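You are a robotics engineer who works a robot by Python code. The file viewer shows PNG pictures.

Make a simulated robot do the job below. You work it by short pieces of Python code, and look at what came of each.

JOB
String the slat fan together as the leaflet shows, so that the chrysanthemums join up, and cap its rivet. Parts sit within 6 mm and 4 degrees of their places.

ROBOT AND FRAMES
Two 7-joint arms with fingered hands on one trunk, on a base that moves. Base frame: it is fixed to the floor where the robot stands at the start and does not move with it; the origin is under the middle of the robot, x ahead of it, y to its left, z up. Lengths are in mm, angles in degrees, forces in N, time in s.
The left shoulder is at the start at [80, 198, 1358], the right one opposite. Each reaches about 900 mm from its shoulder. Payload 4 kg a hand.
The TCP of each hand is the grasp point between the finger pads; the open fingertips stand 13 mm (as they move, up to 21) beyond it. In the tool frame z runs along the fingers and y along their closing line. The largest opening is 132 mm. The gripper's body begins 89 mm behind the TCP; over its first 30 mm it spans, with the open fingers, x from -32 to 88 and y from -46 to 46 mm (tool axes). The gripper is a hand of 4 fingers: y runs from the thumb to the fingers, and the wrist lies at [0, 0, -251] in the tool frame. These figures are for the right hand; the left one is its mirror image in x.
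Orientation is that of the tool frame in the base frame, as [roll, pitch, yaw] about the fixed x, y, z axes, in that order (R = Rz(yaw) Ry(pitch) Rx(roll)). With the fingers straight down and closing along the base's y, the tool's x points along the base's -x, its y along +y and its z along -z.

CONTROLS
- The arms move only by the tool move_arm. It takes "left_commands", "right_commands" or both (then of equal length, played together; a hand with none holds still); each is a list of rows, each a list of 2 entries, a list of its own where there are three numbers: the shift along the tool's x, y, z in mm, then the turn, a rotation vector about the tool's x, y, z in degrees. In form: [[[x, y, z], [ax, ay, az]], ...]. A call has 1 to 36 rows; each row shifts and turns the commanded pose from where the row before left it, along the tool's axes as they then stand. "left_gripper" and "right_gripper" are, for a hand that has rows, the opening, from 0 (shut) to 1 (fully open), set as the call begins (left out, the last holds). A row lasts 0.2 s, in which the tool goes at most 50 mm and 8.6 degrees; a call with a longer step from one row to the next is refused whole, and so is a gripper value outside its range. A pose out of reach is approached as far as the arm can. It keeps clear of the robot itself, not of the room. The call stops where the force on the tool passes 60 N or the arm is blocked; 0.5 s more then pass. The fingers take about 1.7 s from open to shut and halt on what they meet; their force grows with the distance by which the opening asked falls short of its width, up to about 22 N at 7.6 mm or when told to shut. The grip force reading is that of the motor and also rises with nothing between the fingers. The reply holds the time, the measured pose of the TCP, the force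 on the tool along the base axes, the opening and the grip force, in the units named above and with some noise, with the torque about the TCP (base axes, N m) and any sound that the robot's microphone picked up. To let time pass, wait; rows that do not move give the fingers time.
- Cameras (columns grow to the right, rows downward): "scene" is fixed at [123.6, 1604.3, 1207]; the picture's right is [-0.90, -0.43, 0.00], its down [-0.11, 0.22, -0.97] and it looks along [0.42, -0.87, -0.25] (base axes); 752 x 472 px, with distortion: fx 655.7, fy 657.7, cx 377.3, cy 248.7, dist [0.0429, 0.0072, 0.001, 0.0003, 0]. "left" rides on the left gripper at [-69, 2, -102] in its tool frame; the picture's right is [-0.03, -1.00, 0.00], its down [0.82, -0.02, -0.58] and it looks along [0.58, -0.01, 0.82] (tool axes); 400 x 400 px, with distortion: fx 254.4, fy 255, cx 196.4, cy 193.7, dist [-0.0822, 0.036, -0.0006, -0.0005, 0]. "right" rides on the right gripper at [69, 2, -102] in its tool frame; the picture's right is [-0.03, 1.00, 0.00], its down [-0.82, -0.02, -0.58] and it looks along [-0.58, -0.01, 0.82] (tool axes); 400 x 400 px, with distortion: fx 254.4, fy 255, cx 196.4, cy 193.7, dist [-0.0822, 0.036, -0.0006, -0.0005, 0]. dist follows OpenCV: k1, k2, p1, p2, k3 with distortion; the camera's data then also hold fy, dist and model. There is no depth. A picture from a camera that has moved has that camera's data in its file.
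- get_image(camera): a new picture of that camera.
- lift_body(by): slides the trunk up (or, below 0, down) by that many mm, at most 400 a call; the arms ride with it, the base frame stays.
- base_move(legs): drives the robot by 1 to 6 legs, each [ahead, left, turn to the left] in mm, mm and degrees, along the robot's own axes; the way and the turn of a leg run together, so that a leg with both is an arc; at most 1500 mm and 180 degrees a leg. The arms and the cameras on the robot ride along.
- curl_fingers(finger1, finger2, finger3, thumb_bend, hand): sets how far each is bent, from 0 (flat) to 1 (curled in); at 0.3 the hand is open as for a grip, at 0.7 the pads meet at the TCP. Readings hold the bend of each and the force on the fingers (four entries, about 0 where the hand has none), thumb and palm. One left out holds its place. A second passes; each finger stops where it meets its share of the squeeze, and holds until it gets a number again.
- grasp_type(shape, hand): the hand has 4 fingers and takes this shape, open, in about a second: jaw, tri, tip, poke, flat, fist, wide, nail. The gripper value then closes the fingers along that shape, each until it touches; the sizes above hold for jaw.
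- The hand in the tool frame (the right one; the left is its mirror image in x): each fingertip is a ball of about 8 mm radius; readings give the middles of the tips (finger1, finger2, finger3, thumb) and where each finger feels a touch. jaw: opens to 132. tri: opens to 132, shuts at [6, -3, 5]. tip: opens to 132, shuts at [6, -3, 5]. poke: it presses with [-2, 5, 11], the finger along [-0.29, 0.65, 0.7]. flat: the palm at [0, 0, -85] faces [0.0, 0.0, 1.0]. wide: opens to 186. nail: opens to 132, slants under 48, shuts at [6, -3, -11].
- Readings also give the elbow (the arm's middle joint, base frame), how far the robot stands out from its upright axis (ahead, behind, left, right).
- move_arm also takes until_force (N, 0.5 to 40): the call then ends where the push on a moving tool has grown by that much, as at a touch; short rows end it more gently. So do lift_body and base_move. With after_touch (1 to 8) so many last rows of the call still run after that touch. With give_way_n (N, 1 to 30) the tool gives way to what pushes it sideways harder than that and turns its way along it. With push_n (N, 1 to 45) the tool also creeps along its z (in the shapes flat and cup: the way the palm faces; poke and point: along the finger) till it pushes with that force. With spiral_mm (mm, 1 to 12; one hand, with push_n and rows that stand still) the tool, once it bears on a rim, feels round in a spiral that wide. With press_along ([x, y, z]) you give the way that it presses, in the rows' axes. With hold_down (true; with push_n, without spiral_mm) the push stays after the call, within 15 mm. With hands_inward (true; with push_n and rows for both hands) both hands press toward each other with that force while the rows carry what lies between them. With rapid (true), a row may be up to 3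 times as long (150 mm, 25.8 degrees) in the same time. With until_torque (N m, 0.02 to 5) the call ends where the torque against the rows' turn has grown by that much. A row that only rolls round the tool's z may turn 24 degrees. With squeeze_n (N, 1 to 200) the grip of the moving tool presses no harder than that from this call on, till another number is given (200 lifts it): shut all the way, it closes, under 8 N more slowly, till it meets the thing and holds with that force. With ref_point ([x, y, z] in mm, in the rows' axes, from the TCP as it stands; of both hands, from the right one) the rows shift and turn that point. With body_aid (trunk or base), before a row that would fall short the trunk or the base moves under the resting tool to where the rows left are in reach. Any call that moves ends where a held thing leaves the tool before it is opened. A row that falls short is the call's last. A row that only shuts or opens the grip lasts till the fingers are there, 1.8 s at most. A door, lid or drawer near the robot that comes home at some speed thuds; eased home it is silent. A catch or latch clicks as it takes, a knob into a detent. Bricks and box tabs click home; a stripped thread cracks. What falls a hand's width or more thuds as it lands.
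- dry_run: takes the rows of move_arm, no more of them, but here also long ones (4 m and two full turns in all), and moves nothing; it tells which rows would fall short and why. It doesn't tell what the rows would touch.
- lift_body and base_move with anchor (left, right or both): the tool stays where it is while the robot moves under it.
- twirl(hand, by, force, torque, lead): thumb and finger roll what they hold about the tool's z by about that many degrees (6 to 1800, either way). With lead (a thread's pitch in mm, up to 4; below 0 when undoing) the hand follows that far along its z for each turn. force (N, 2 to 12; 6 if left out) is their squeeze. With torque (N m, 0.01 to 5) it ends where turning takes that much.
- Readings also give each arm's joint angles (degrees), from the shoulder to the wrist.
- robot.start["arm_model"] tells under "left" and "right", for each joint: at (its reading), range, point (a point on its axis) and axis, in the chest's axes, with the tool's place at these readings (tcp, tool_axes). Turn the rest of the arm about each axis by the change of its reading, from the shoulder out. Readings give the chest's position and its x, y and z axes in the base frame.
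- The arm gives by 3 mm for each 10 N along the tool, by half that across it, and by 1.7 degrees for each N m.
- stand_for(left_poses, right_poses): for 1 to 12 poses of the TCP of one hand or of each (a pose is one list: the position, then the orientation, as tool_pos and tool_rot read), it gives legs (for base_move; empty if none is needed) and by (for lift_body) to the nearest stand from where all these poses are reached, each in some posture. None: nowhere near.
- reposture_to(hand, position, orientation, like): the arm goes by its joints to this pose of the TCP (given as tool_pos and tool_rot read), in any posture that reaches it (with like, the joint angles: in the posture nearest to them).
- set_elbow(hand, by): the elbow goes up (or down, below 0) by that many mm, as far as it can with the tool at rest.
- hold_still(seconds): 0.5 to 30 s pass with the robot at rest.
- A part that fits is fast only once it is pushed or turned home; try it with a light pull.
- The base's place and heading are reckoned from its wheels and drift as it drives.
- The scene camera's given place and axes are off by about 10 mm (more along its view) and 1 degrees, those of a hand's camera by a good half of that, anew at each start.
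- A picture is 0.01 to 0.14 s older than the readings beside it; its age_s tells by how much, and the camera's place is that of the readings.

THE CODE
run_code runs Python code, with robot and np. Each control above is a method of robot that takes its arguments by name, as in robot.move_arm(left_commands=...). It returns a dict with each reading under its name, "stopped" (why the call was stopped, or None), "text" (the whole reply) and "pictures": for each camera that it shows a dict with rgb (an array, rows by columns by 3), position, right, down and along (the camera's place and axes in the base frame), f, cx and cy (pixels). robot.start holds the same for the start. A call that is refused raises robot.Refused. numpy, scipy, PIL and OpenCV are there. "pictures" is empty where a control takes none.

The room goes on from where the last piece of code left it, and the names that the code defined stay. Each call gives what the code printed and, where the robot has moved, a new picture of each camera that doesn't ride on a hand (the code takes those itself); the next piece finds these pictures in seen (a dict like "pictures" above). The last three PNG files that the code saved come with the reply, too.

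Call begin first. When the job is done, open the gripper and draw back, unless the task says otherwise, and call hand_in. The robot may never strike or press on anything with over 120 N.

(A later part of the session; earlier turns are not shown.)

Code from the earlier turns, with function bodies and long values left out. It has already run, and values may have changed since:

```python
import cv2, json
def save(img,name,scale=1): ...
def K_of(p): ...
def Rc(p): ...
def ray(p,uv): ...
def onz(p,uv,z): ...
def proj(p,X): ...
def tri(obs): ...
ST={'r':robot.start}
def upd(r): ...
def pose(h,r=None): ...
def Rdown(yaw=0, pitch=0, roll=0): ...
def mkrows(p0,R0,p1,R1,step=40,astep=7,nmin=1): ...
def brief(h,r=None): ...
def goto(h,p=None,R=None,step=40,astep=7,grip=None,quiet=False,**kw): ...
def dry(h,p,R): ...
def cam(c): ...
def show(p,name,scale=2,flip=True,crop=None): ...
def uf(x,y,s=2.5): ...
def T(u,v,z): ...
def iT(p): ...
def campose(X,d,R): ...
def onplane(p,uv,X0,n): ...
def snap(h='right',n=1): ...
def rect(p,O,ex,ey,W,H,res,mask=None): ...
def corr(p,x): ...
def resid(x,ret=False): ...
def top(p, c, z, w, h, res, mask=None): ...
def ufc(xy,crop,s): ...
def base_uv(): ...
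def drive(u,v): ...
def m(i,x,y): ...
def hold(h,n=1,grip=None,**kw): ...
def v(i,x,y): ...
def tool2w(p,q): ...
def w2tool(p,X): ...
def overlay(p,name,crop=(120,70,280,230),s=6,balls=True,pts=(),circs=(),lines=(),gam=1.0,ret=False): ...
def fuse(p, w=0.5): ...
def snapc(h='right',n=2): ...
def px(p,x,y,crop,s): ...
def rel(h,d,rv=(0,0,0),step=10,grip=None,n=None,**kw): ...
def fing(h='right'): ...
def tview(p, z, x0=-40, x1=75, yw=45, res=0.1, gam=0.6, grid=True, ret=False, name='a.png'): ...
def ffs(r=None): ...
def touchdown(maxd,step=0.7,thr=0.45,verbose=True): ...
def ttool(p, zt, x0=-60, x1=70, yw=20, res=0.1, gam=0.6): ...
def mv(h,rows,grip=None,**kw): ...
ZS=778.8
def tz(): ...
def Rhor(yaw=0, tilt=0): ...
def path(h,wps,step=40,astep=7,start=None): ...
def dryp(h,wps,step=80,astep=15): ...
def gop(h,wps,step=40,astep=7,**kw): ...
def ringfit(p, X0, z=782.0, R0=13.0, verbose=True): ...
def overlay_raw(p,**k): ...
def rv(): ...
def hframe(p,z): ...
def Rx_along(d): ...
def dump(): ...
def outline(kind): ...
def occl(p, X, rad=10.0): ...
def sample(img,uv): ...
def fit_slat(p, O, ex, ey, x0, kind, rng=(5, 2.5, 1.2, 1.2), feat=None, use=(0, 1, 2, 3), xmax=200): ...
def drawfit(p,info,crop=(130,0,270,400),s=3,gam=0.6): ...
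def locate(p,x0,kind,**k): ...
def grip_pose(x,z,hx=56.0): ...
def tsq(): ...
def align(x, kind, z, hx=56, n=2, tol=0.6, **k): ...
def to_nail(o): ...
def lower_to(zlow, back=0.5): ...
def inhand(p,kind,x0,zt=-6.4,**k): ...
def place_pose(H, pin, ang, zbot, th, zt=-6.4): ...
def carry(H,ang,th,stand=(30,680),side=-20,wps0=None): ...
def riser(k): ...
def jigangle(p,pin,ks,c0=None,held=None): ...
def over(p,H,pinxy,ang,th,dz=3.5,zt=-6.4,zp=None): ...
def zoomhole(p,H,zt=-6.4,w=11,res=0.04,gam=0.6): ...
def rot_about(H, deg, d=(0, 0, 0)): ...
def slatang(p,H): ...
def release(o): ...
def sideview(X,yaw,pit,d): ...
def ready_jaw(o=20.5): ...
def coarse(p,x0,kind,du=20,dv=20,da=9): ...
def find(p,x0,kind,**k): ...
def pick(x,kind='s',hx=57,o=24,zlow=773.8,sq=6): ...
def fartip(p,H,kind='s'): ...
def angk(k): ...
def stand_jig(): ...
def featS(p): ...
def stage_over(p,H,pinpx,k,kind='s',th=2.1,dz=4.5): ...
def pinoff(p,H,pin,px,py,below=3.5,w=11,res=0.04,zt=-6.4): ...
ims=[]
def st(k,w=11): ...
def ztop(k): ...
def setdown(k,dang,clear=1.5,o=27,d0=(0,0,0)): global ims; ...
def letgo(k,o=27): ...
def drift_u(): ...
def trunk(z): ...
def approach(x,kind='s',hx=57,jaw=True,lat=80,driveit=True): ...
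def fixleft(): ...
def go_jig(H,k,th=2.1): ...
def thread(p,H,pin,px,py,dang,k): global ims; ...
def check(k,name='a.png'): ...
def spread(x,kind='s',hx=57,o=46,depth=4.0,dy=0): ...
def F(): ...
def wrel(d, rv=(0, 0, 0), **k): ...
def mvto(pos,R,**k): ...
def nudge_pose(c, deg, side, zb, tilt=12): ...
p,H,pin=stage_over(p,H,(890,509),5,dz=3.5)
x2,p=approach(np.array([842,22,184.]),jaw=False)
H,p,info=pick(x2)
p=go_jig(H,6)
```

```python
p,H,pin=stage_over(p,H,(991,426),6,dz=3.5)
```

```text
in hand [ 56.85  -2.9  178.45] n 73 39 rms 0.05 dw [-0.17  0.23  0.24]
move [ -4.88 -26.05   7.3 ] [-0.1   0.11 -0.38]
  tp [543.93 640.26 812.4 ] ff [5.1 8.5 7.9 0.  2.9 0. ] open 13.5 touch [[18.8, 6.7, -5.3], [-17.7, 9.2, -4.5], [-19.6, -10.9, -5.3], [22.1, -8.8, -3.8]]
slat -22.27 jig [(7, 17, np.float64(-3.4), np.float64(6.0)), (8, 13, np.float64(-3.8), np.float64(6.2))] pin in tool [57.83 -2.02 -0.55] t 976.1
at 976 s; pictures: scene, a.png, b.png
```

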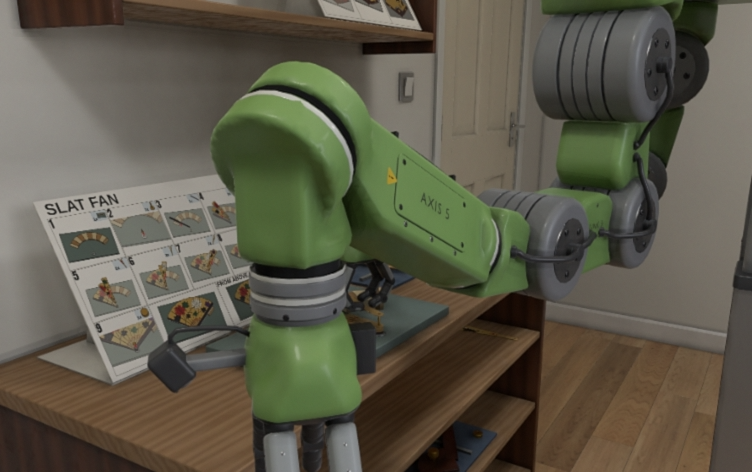

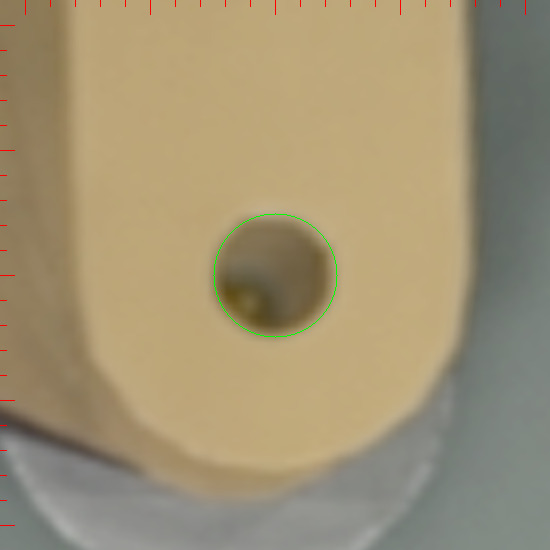

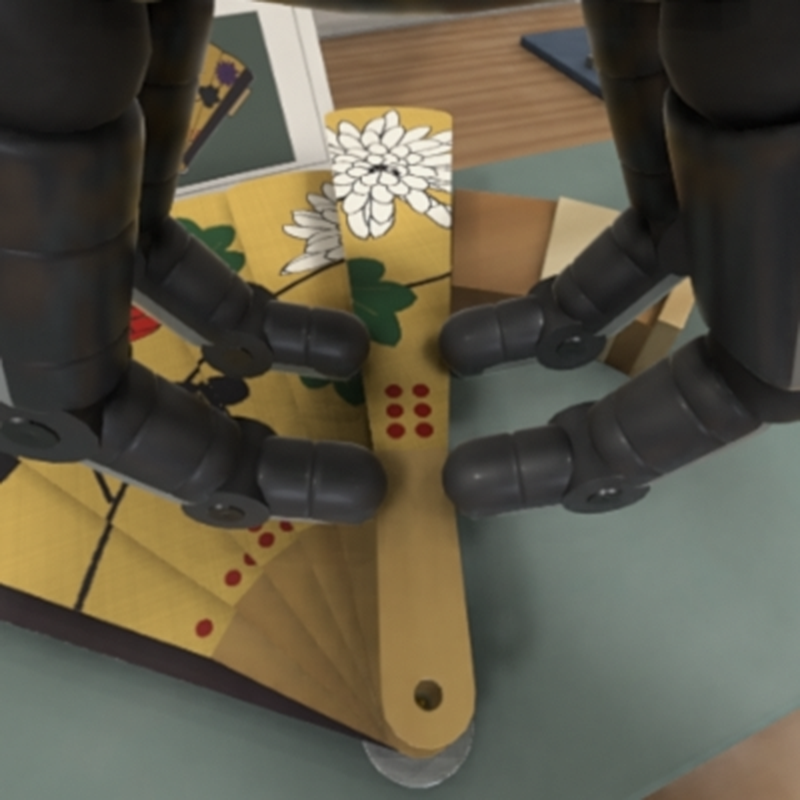

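```python
p=thread(p,H,pin,241,306,-0.1,6)
```

```text
pin offset [0.37 1.1 ]
  tp [541.78 640.5  808.2 ] ff [5.2 8.6 8.  0.1 2.9 0.1] open 13.5 touch [[19.0, 7.0, -5.2], [-17.6, 9.7, -4.9], [-19.6, -10.5, -5.3], [22.5, -9.4, -4.2]]
slat -22.24 jig [(7, 17, -3.55, 6.4), (8, 16, -4.1, 6.3)] pin [56.81 -1.41 -4.9 ] F [0.1, 0.01, -0.18] t 978.0
  tp [540.95 639.89 804.4 ] ff [5.2 8.5 8.  0.1 2.9 0.1] open 13.5 touch [[18.7, 6.8, -5.0], [-17.8, 10.8, -4.8], [-19.6, -10.1, -4.9], [20.3, -9.4, -3.8]]
slat -22.25 jig [(7, 17, -3.75, 6.4), (8, 17, -4.5, 6.4)] pin [56.33 -0.76 -9.39] F [-0.23, -0.32, -0.14] t 979.6
at 980 s; pictures: scene, a.png, b.png
```

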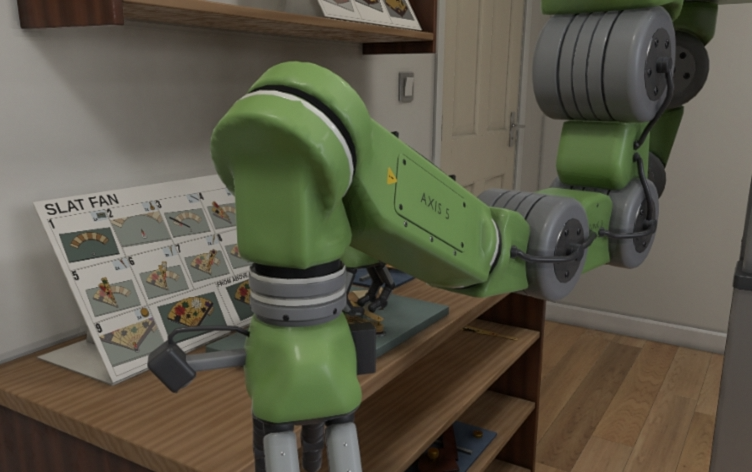

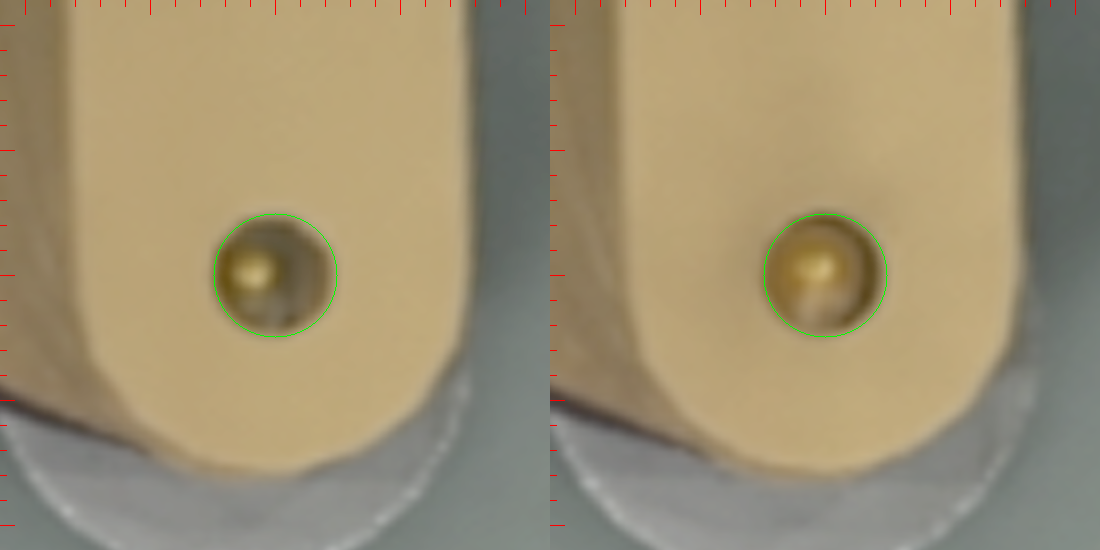

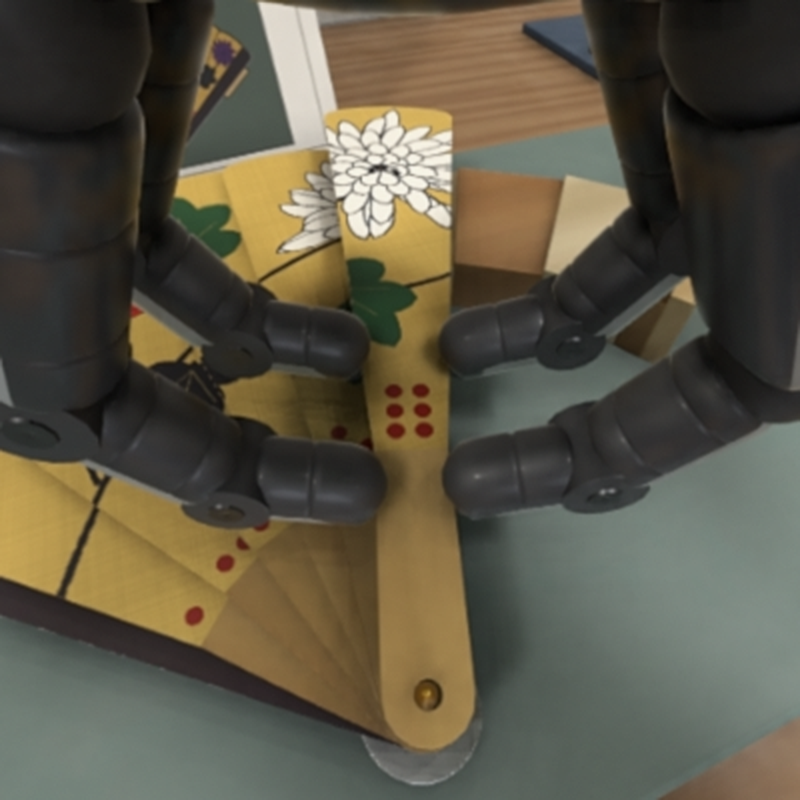

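```python
p=setdown(6,0.0,clear=2.2,d0=(0,0.3,0))
save(overlay(p,'x',crop=(150,30,300,200),s=6,balls=False,ret=True,gam=0.9),'a.png');save(np.hstack(ims),'b.png')
```

```text
tp [541.03 640.91 799.9 ] ff [5.9 8.4 8.1 0.1 2.6 0. ] open 13.5 touch [[18.3, 6.4, -5.3], [-19.2, 11.0, -4.7], [-20.7, -10.5, -5.3], [22.0, -9.2, -5.3]]
slat -22.23 jig [(7, 17, -3.2, 6.3), (8, 17, -4.35, 6.5)] pin [ 56.11  -1.62 -13.31] F [-0.07, -0.11, -0.21] t 981.9
  tp [541.96 640.72 794.5 ] ff [5.8 8.2 8.6 0.  2.3 0. ] open 13.8 touch [[18.5, 7.1, -5.5], [-19.6, 11.5, -5.3], [-21.2, -11.2, -5.4], [21.1, -9.0, -4.1]]
slat -22.28 jig [(7, 17, -3.25, 7.5), (8, 17, -4.2, 6.6)] pin [ 56.42  -1.42 -17.92] F [0.03, 0.19, -0.21] t 983.7
at 984 s; pictures: scene, a.png, b.png
```

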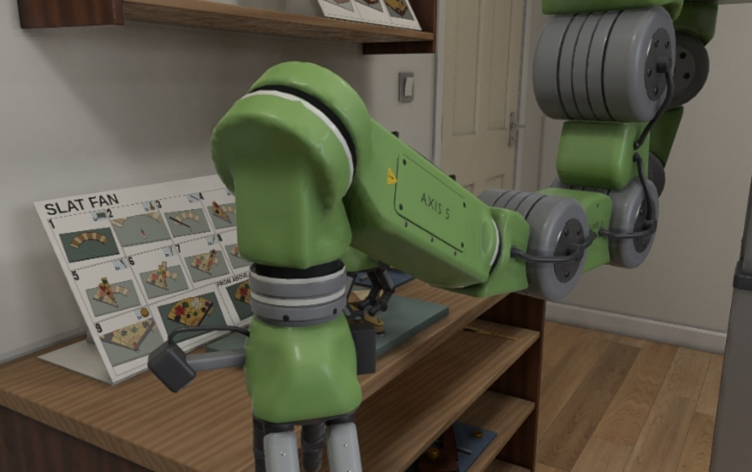

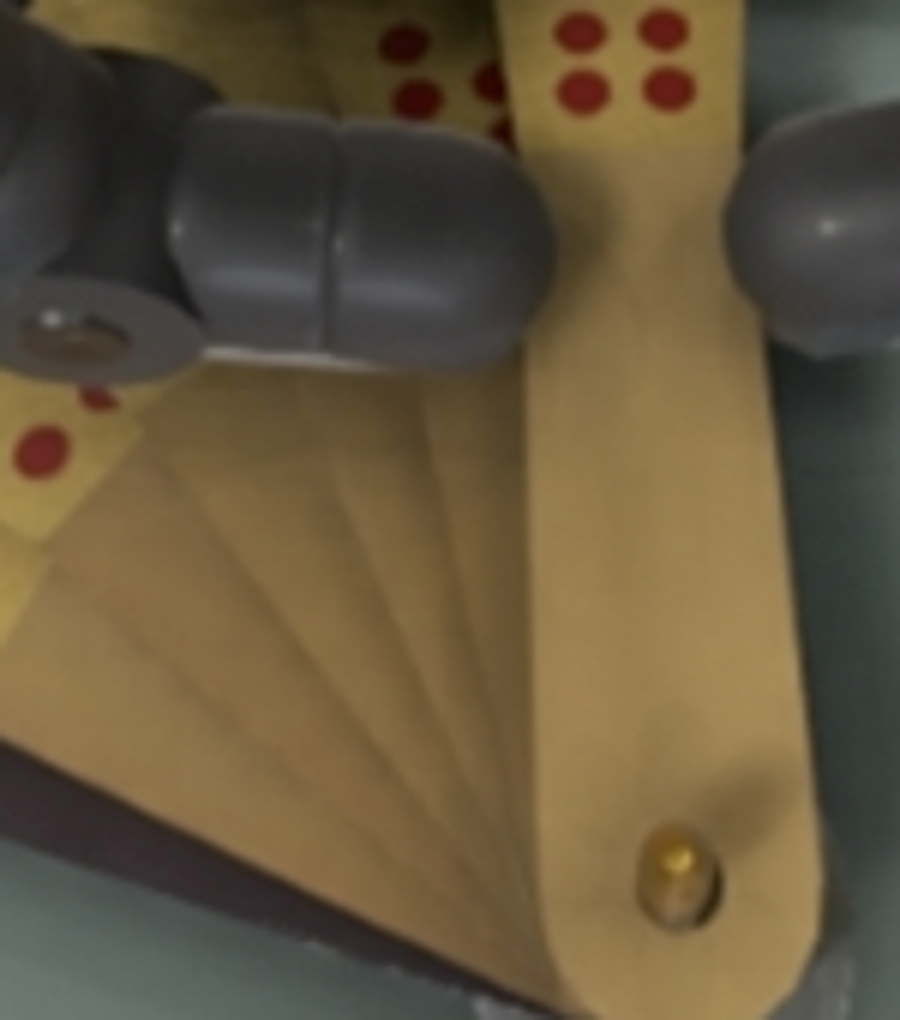

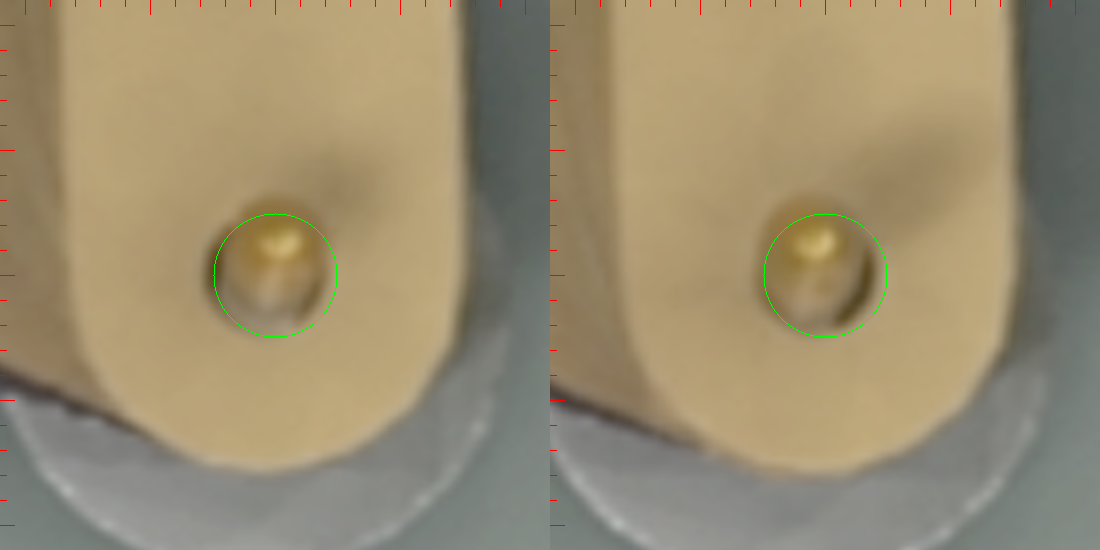

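```python
p=letgo(6);show(p,'c.png',2.5)
q=check(6)
```

```text
tp [540.45 640.64 795.3 ] ff [0.  0.  0.  0.  0.1 0.1] open 25.7 touch None
  tp [540.45 640.64 795.3 ] ff [0.  0.  0.1 0.  0.  0.1] open 25.7 touch None
slat -22.25 jig [(7, 17, -3.2, 5.5), (8, 17, -4.35, 6.4)] pin [ 55.46  -0.58 -17.52] F [0.24, 0.13, -0.03] t 986.9
tcp [576.57 609.53 849.27]
jig [(7, 17, np.float64(-3.25), np.float64(4.7)), (8, 17, np.float64(-4.5), np.float64(5.9)), (9, 6, np.float64(-4.3), np.float64(3.2)), (10, 7, np.float64(-4.35), np.float64(-0.1))]
at 993 s; pictures: scene, b.png, c.png, a.png
```

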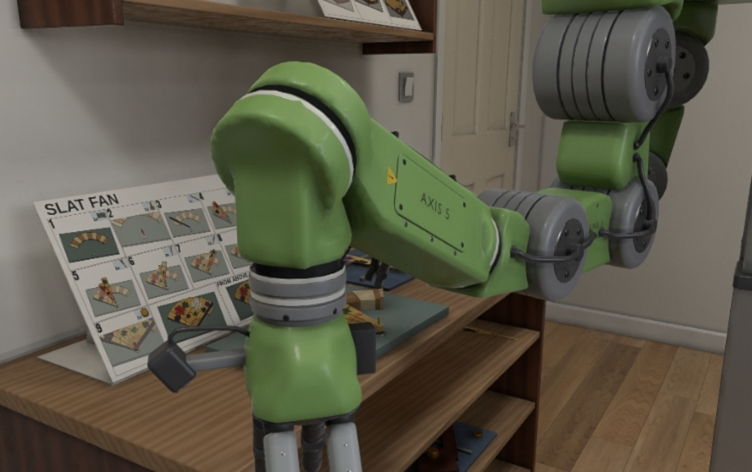

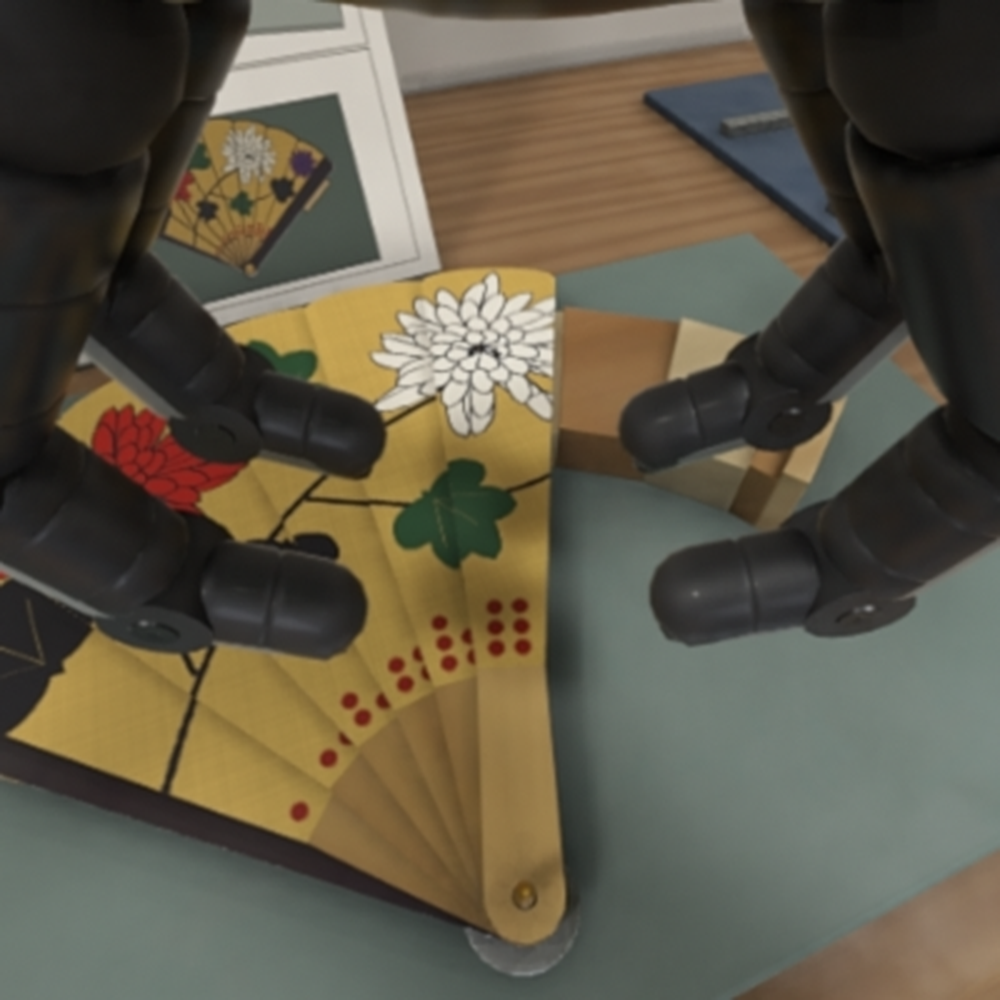

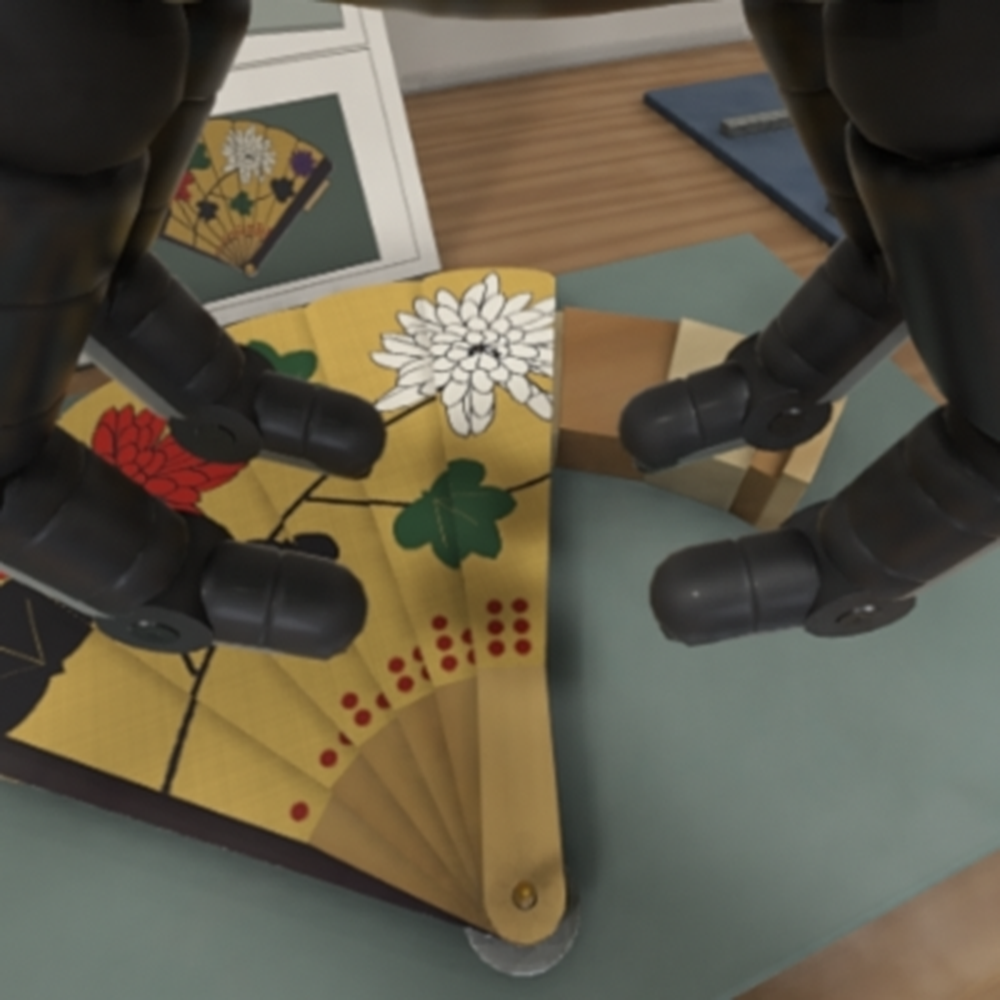

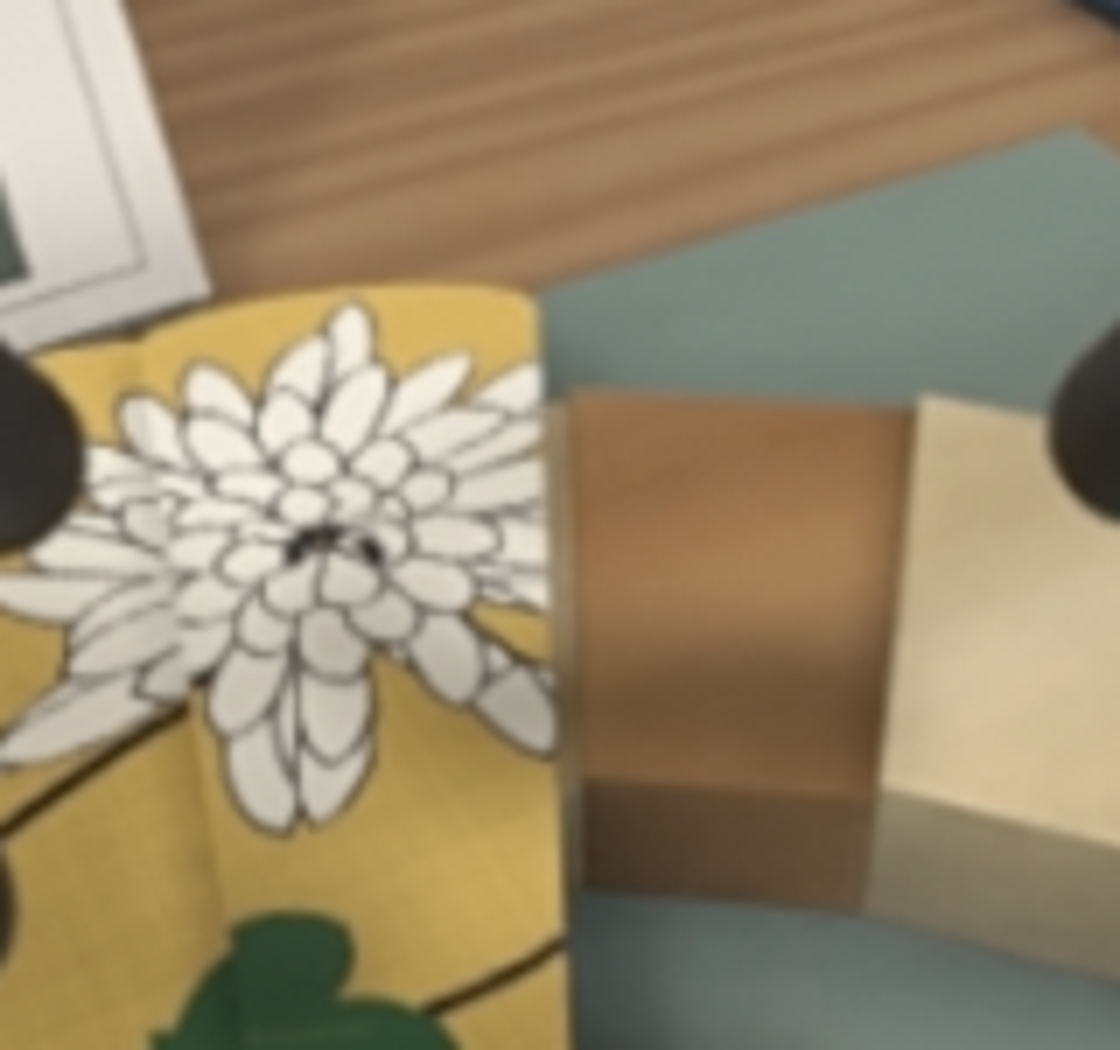

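```python
ready_jaw(21)
JC=-4.3
a6=-22.6
def polar(r,a,z=0): 
    w=pin+T(r*np.cos(np.radians(a)),r*np.sin(np.radians(a)),0);w[2]=z;return w
pos,R=grip_pose([*iT(pin)[:2],a6],835,hx=57)
mvto(pos,R,step=15)
p=snapc(n=3)
tview(p,ztop(6),x0=-165,x1=72,yw=80,res=0.2,gam=0.8,name='a.png');print(iT(p['tp']),p['tR'].as_euler('xyz',degrees=True))
```

```text
[542.84 639.39 835.34] [-179.92   -0.23  150.68]
at 1000 s; pictures: scene, a.png
```

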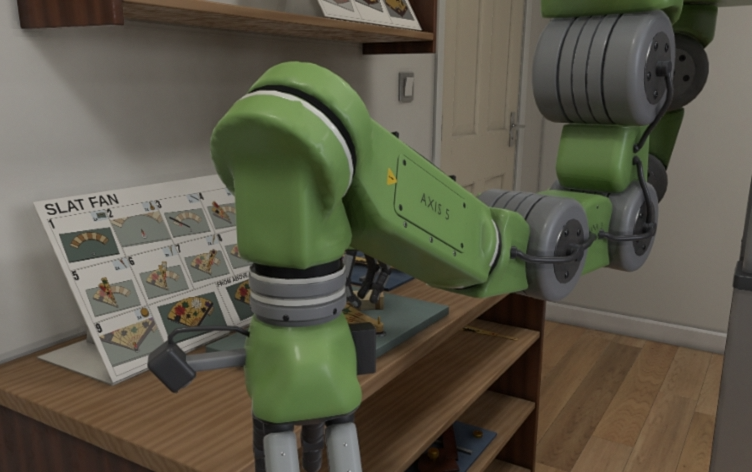

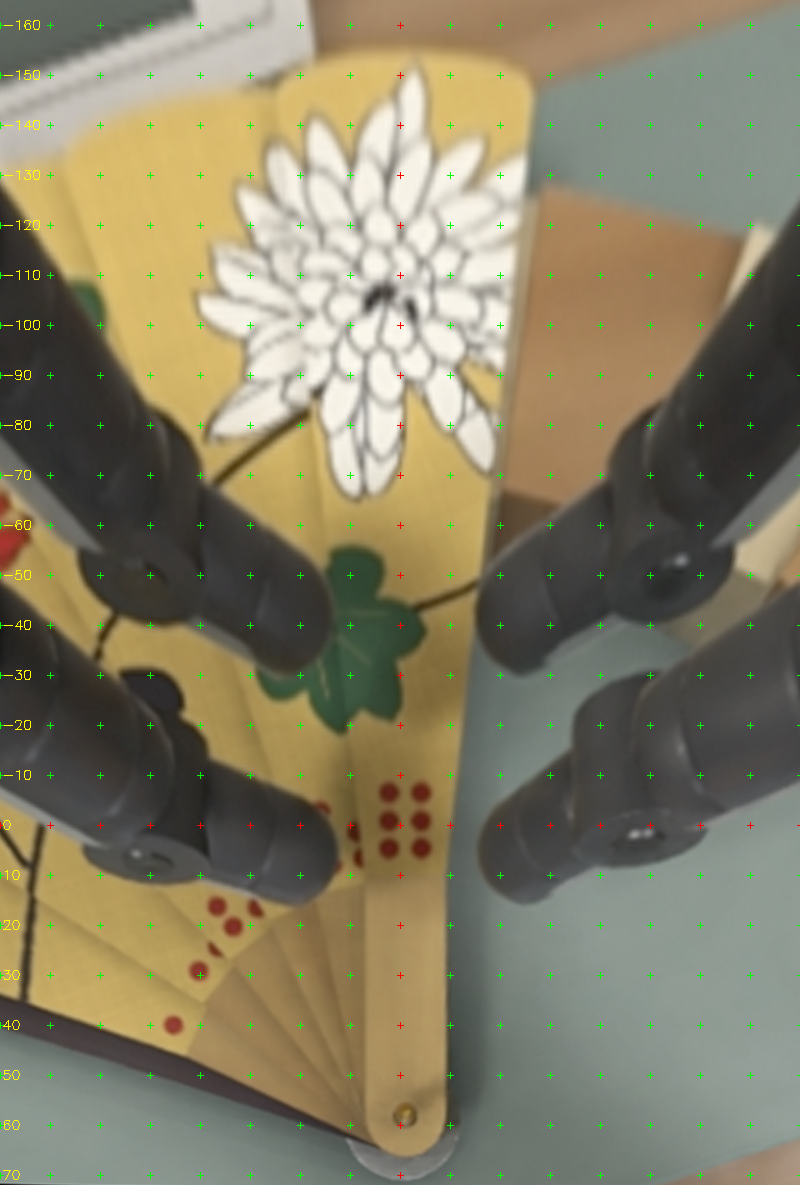

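```python
o_,ex_,ey_=hframe(p,ztop(6));cg=o_-83*ex_+26.2*ey_;print(iT(cg))
pos,R=nudge_pose(cg,-15.9,+1,ztop(5)+5)
print(iT(pos),dry('right',pos,R)[:60])
mvto(pos+[0,0,15],R);mvto(pos,R,step=5)
p=snapc(n=2);tips=np.array(ST['r']['right_fingertips']);print([iT(tool2w(p,t)).round(1) for t in tips])
show(p,'a.png',2.5)
for i in range(8):
    wrel((0,0,-2 if i==0 else -0.6));print(ffs(),iT(snapc(n=1)['tp']))
    if ffs().max()>0.3: break
print(F(),ffs())
p=snapc(n=2);show(p,'b.png',2.5)
```

```text
[629.42 632.1  799.1 ]
[624.65 615.37 818.81] every row is in reach
right fingertips at the last pose, as 
[array([611.8, 635.6, 809.4]), array([646.7, 627.8, 809.6]), array([636.8, 590.5, 817.3]), array([602.2, 601.5, 817.9])]
[0.1 0.  0.1 0.  0.1 0.1] [625.11 616.39 816.36]
[0.  0.1 0.  0.  0.1 0. ] [625.11 616.39 816.36]
[0. 0. 0. 0. 0. 0.] [625.91 615.75 815.43]
[0. 0. 0. 0. 0. 0.] [625.46 615.21 814.93]
[0.  0.  0.  0.  0.1 0.1] [625.36 615.21 814.93]
[0.  0.2 0.  0.  0.1 0. ] [625.24 616.35 814.1 ]
[0.  0.  0.1 0.  0.  0. ] [625.25 616.36 814.14]
[0.4 0.9 0.  0.  0.  0.1] [625.47 616.17 813.91]
[-0.46 -0.71  2.81] [1.1 1.8 0.  0.  0.1 0. ]
at 1018 s; pictures: scene, a.png, b.png
```

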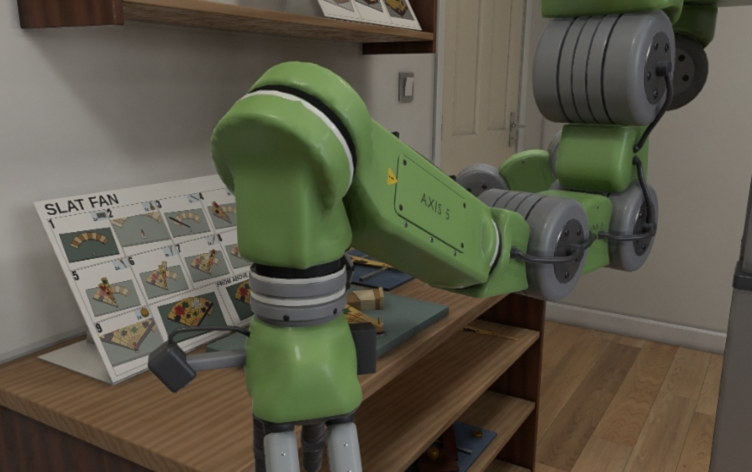

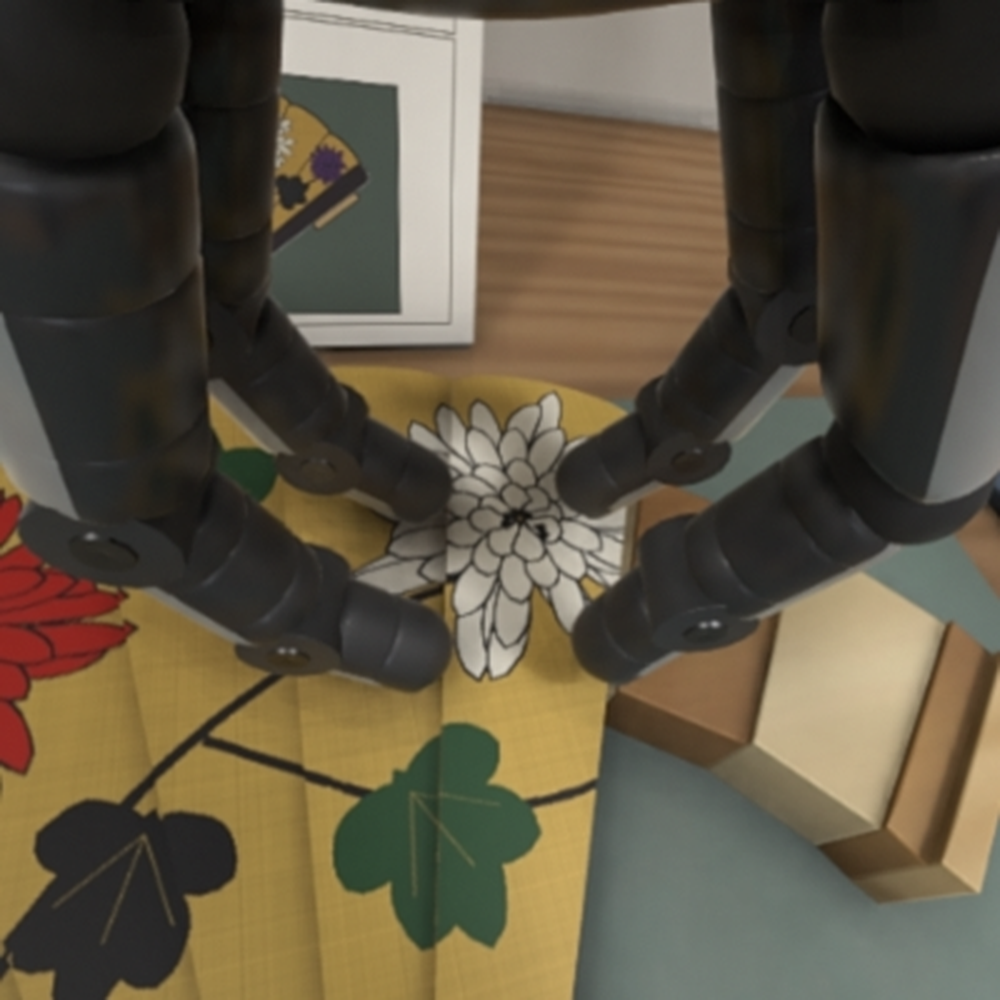

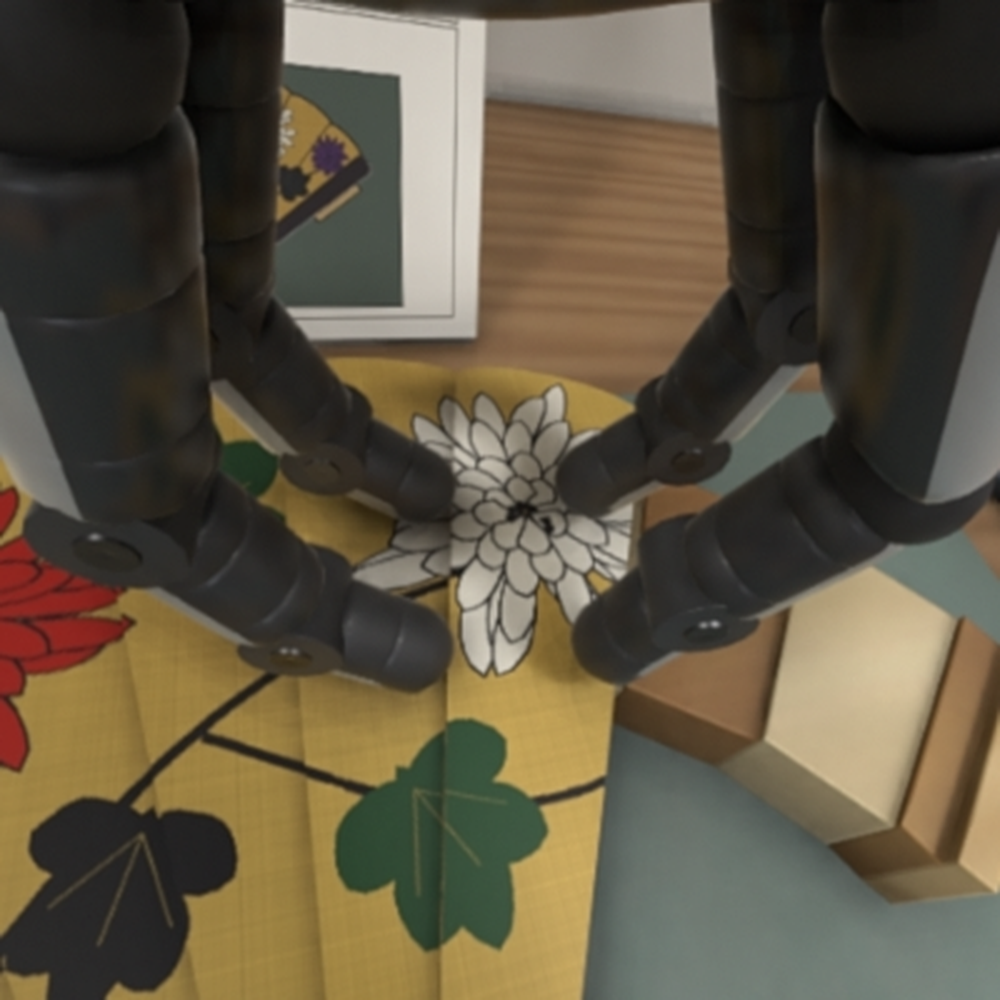

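```python
wrel((0,0,0.8));print(F(),ffs())
dr=np.array([np.sin(np.radians(-16)),-np.cos(np.radians(-16)),0])
def cropv(p,c=(170,140,300,320),s=3):
    im=np.ascontiguousarray(p['rgb'][::-1,::-1][c[1]:c[3],c[0]:c[2]]);return cv2.resize(im,None,fx=s,fy=s,interpolation=cv2.INTER_CUBIC)
L=[cropv(snapc(n=2))]
for i in range(4):
    wrel(dr*(2 if i==0 else 1.0));f=F();p=snapc(n=2);print(f,ffs(),iT(p['tp']));L.append(cropv(p))
    if abs(f[1])>1.5: break
save(np.hstack(L),'a.png')
```

```text
[-0.4  -0.31  2.7 ] [0.6 1.6 0.  0.  0.  0.1]
[ 0.12 -0.19  0.59] [0.1 0.3 0.  0.  0.  0. ] [624.2  614.16 814.32]
[-0.32 -0.17  0.09] [0.  0.2 0.1 0.  0.  0.1] [624.94 611.97 813.88]
[0.32 0.41 1.7 ] [0.  2.4 0.  0.  0.  0.1] [623.42 611.52 815.11]
[-0.21  0.48  1.24] [0.1 0.7 0.1 0.  0.  0.1] [623.15 610.41 814.97]
at 1029 s; pictures: scene, a.png
```

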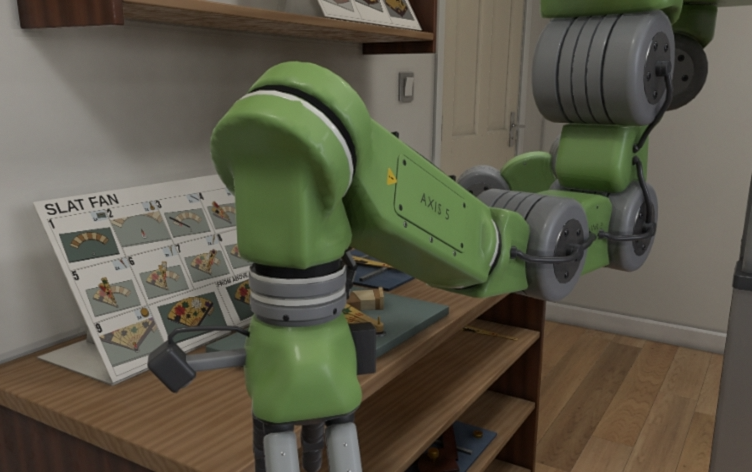

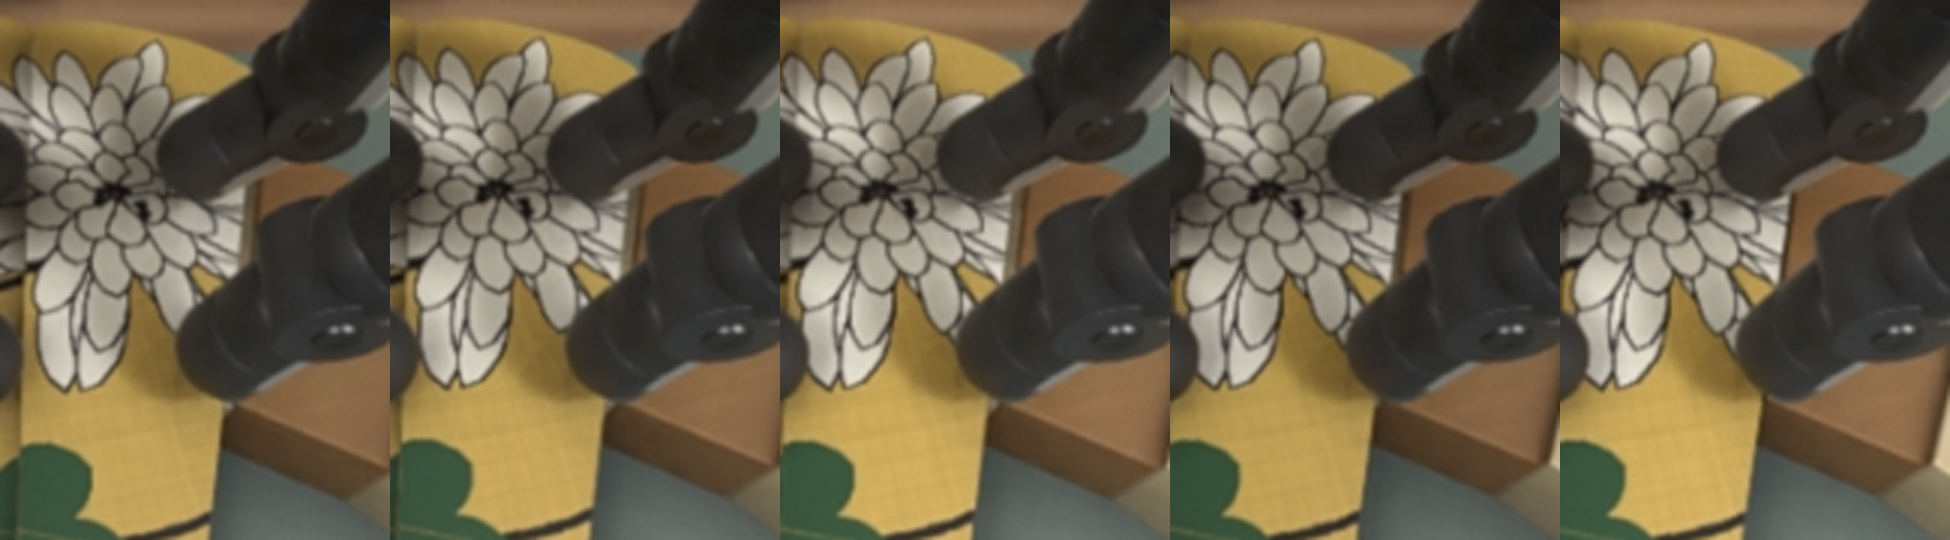

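```python
wrel(-dr*1.5+[0,0,2]);wrel((0,0,25),step=6)
q=check(6);show(q,'b.png',2.5)
```

```text
tcp [575.51 607.79 849.27]
jig [(7, 17, np.float64(-3.65), np.float64(7.1)), (8, 17, np.float64(-4.15), np.float64(6.0)), (9, 7, np.float64(-3.95), np.float64(3.7)), (10, 5, np.float64(-5.45), np.float64(1.0))]
at 1035 s; pictures: scene, a.png, b.png
```

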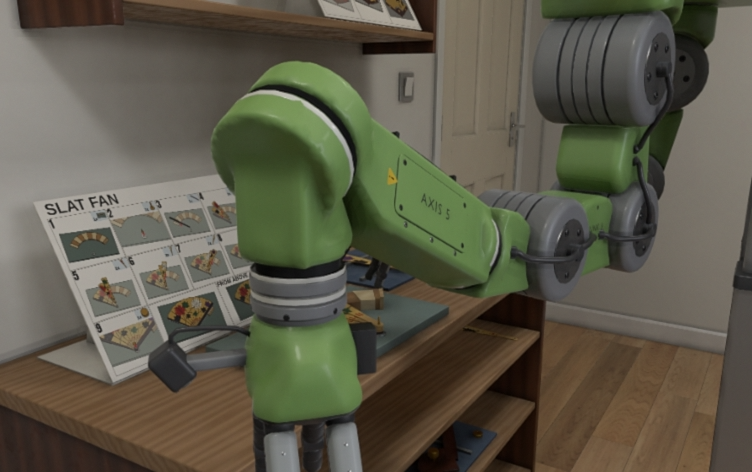

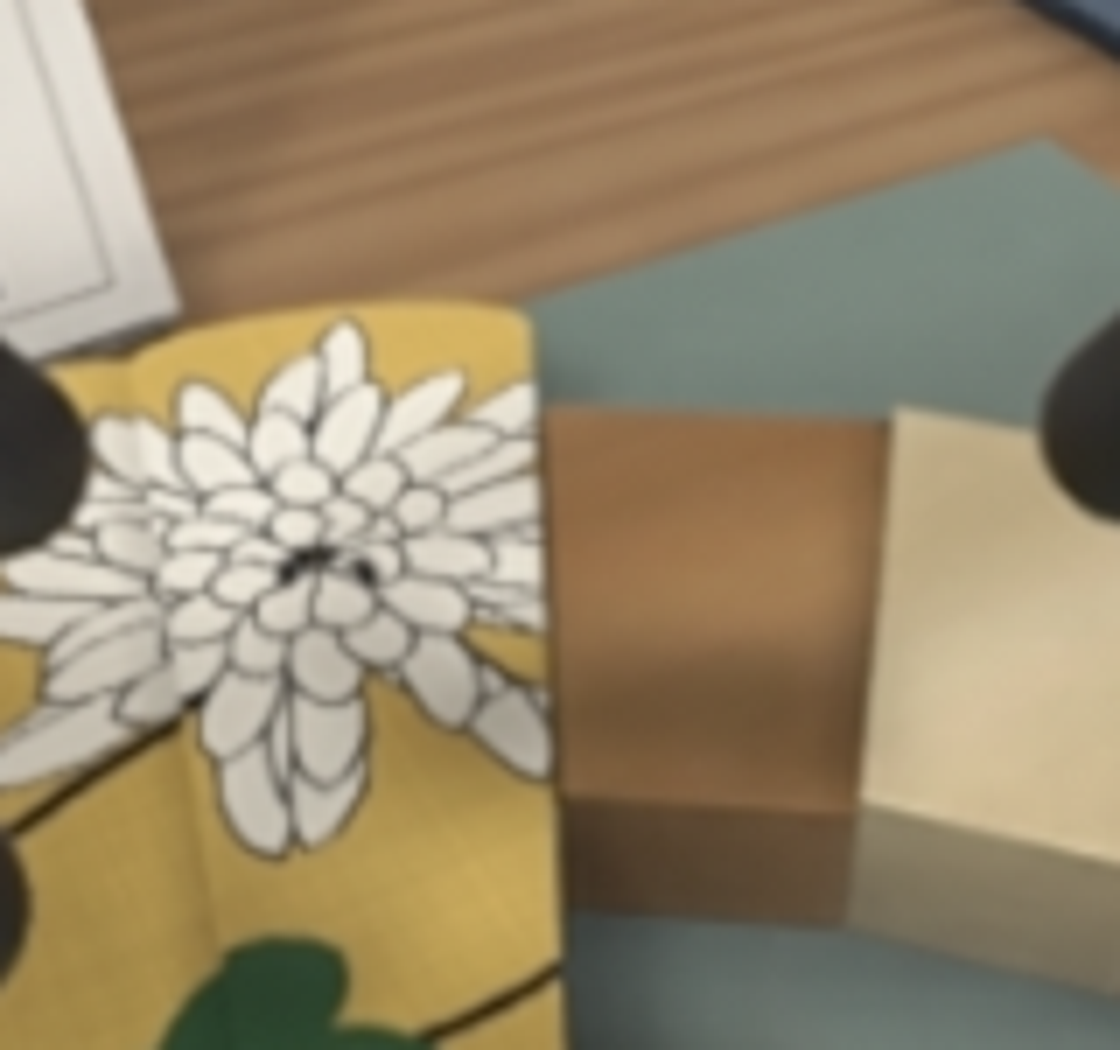

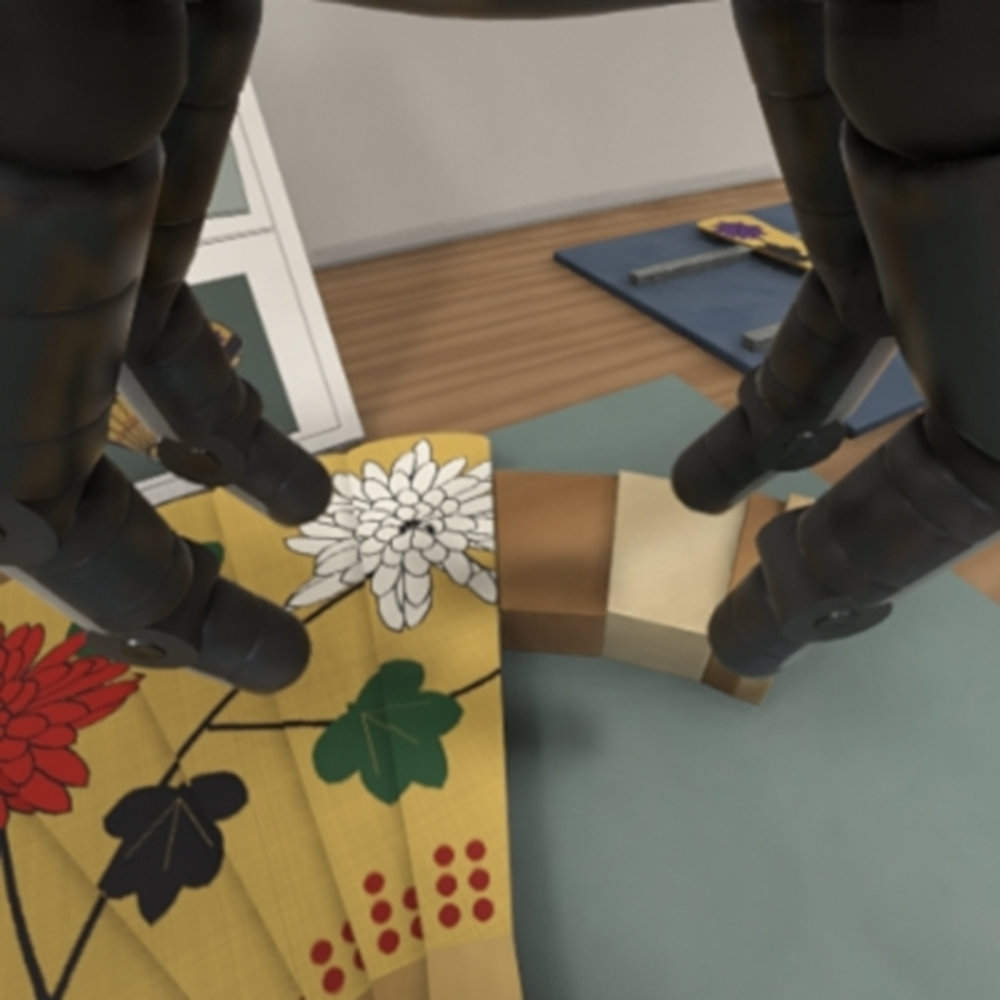

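```python
PT=pin.copy();JC=-4.1
x2,p=approach(np.array([840,116,178.]),jaw=False);fixleft()
if p is not None: tview(p,ZS,x0=-170,x1=72,yw=120,res=0.25,gam=0.8,name='c.png')
```

```text
base [126.05 232.09   0.4 ] None
chest 1201.1 left z 899.9
coarse [841.   113.   177.25]
fit [839.57 113.01 176.87] n 129 39 rms 0.06 dw [0.06 0.21 0.15]
[-8.0, 37.1, 41.1, 19.5, 138.6, 121.1, -121.6] [158.9, 215.4, 1196.7]
left z 899.4
at 1047 s; pictures: scene, a.png, c.png
```

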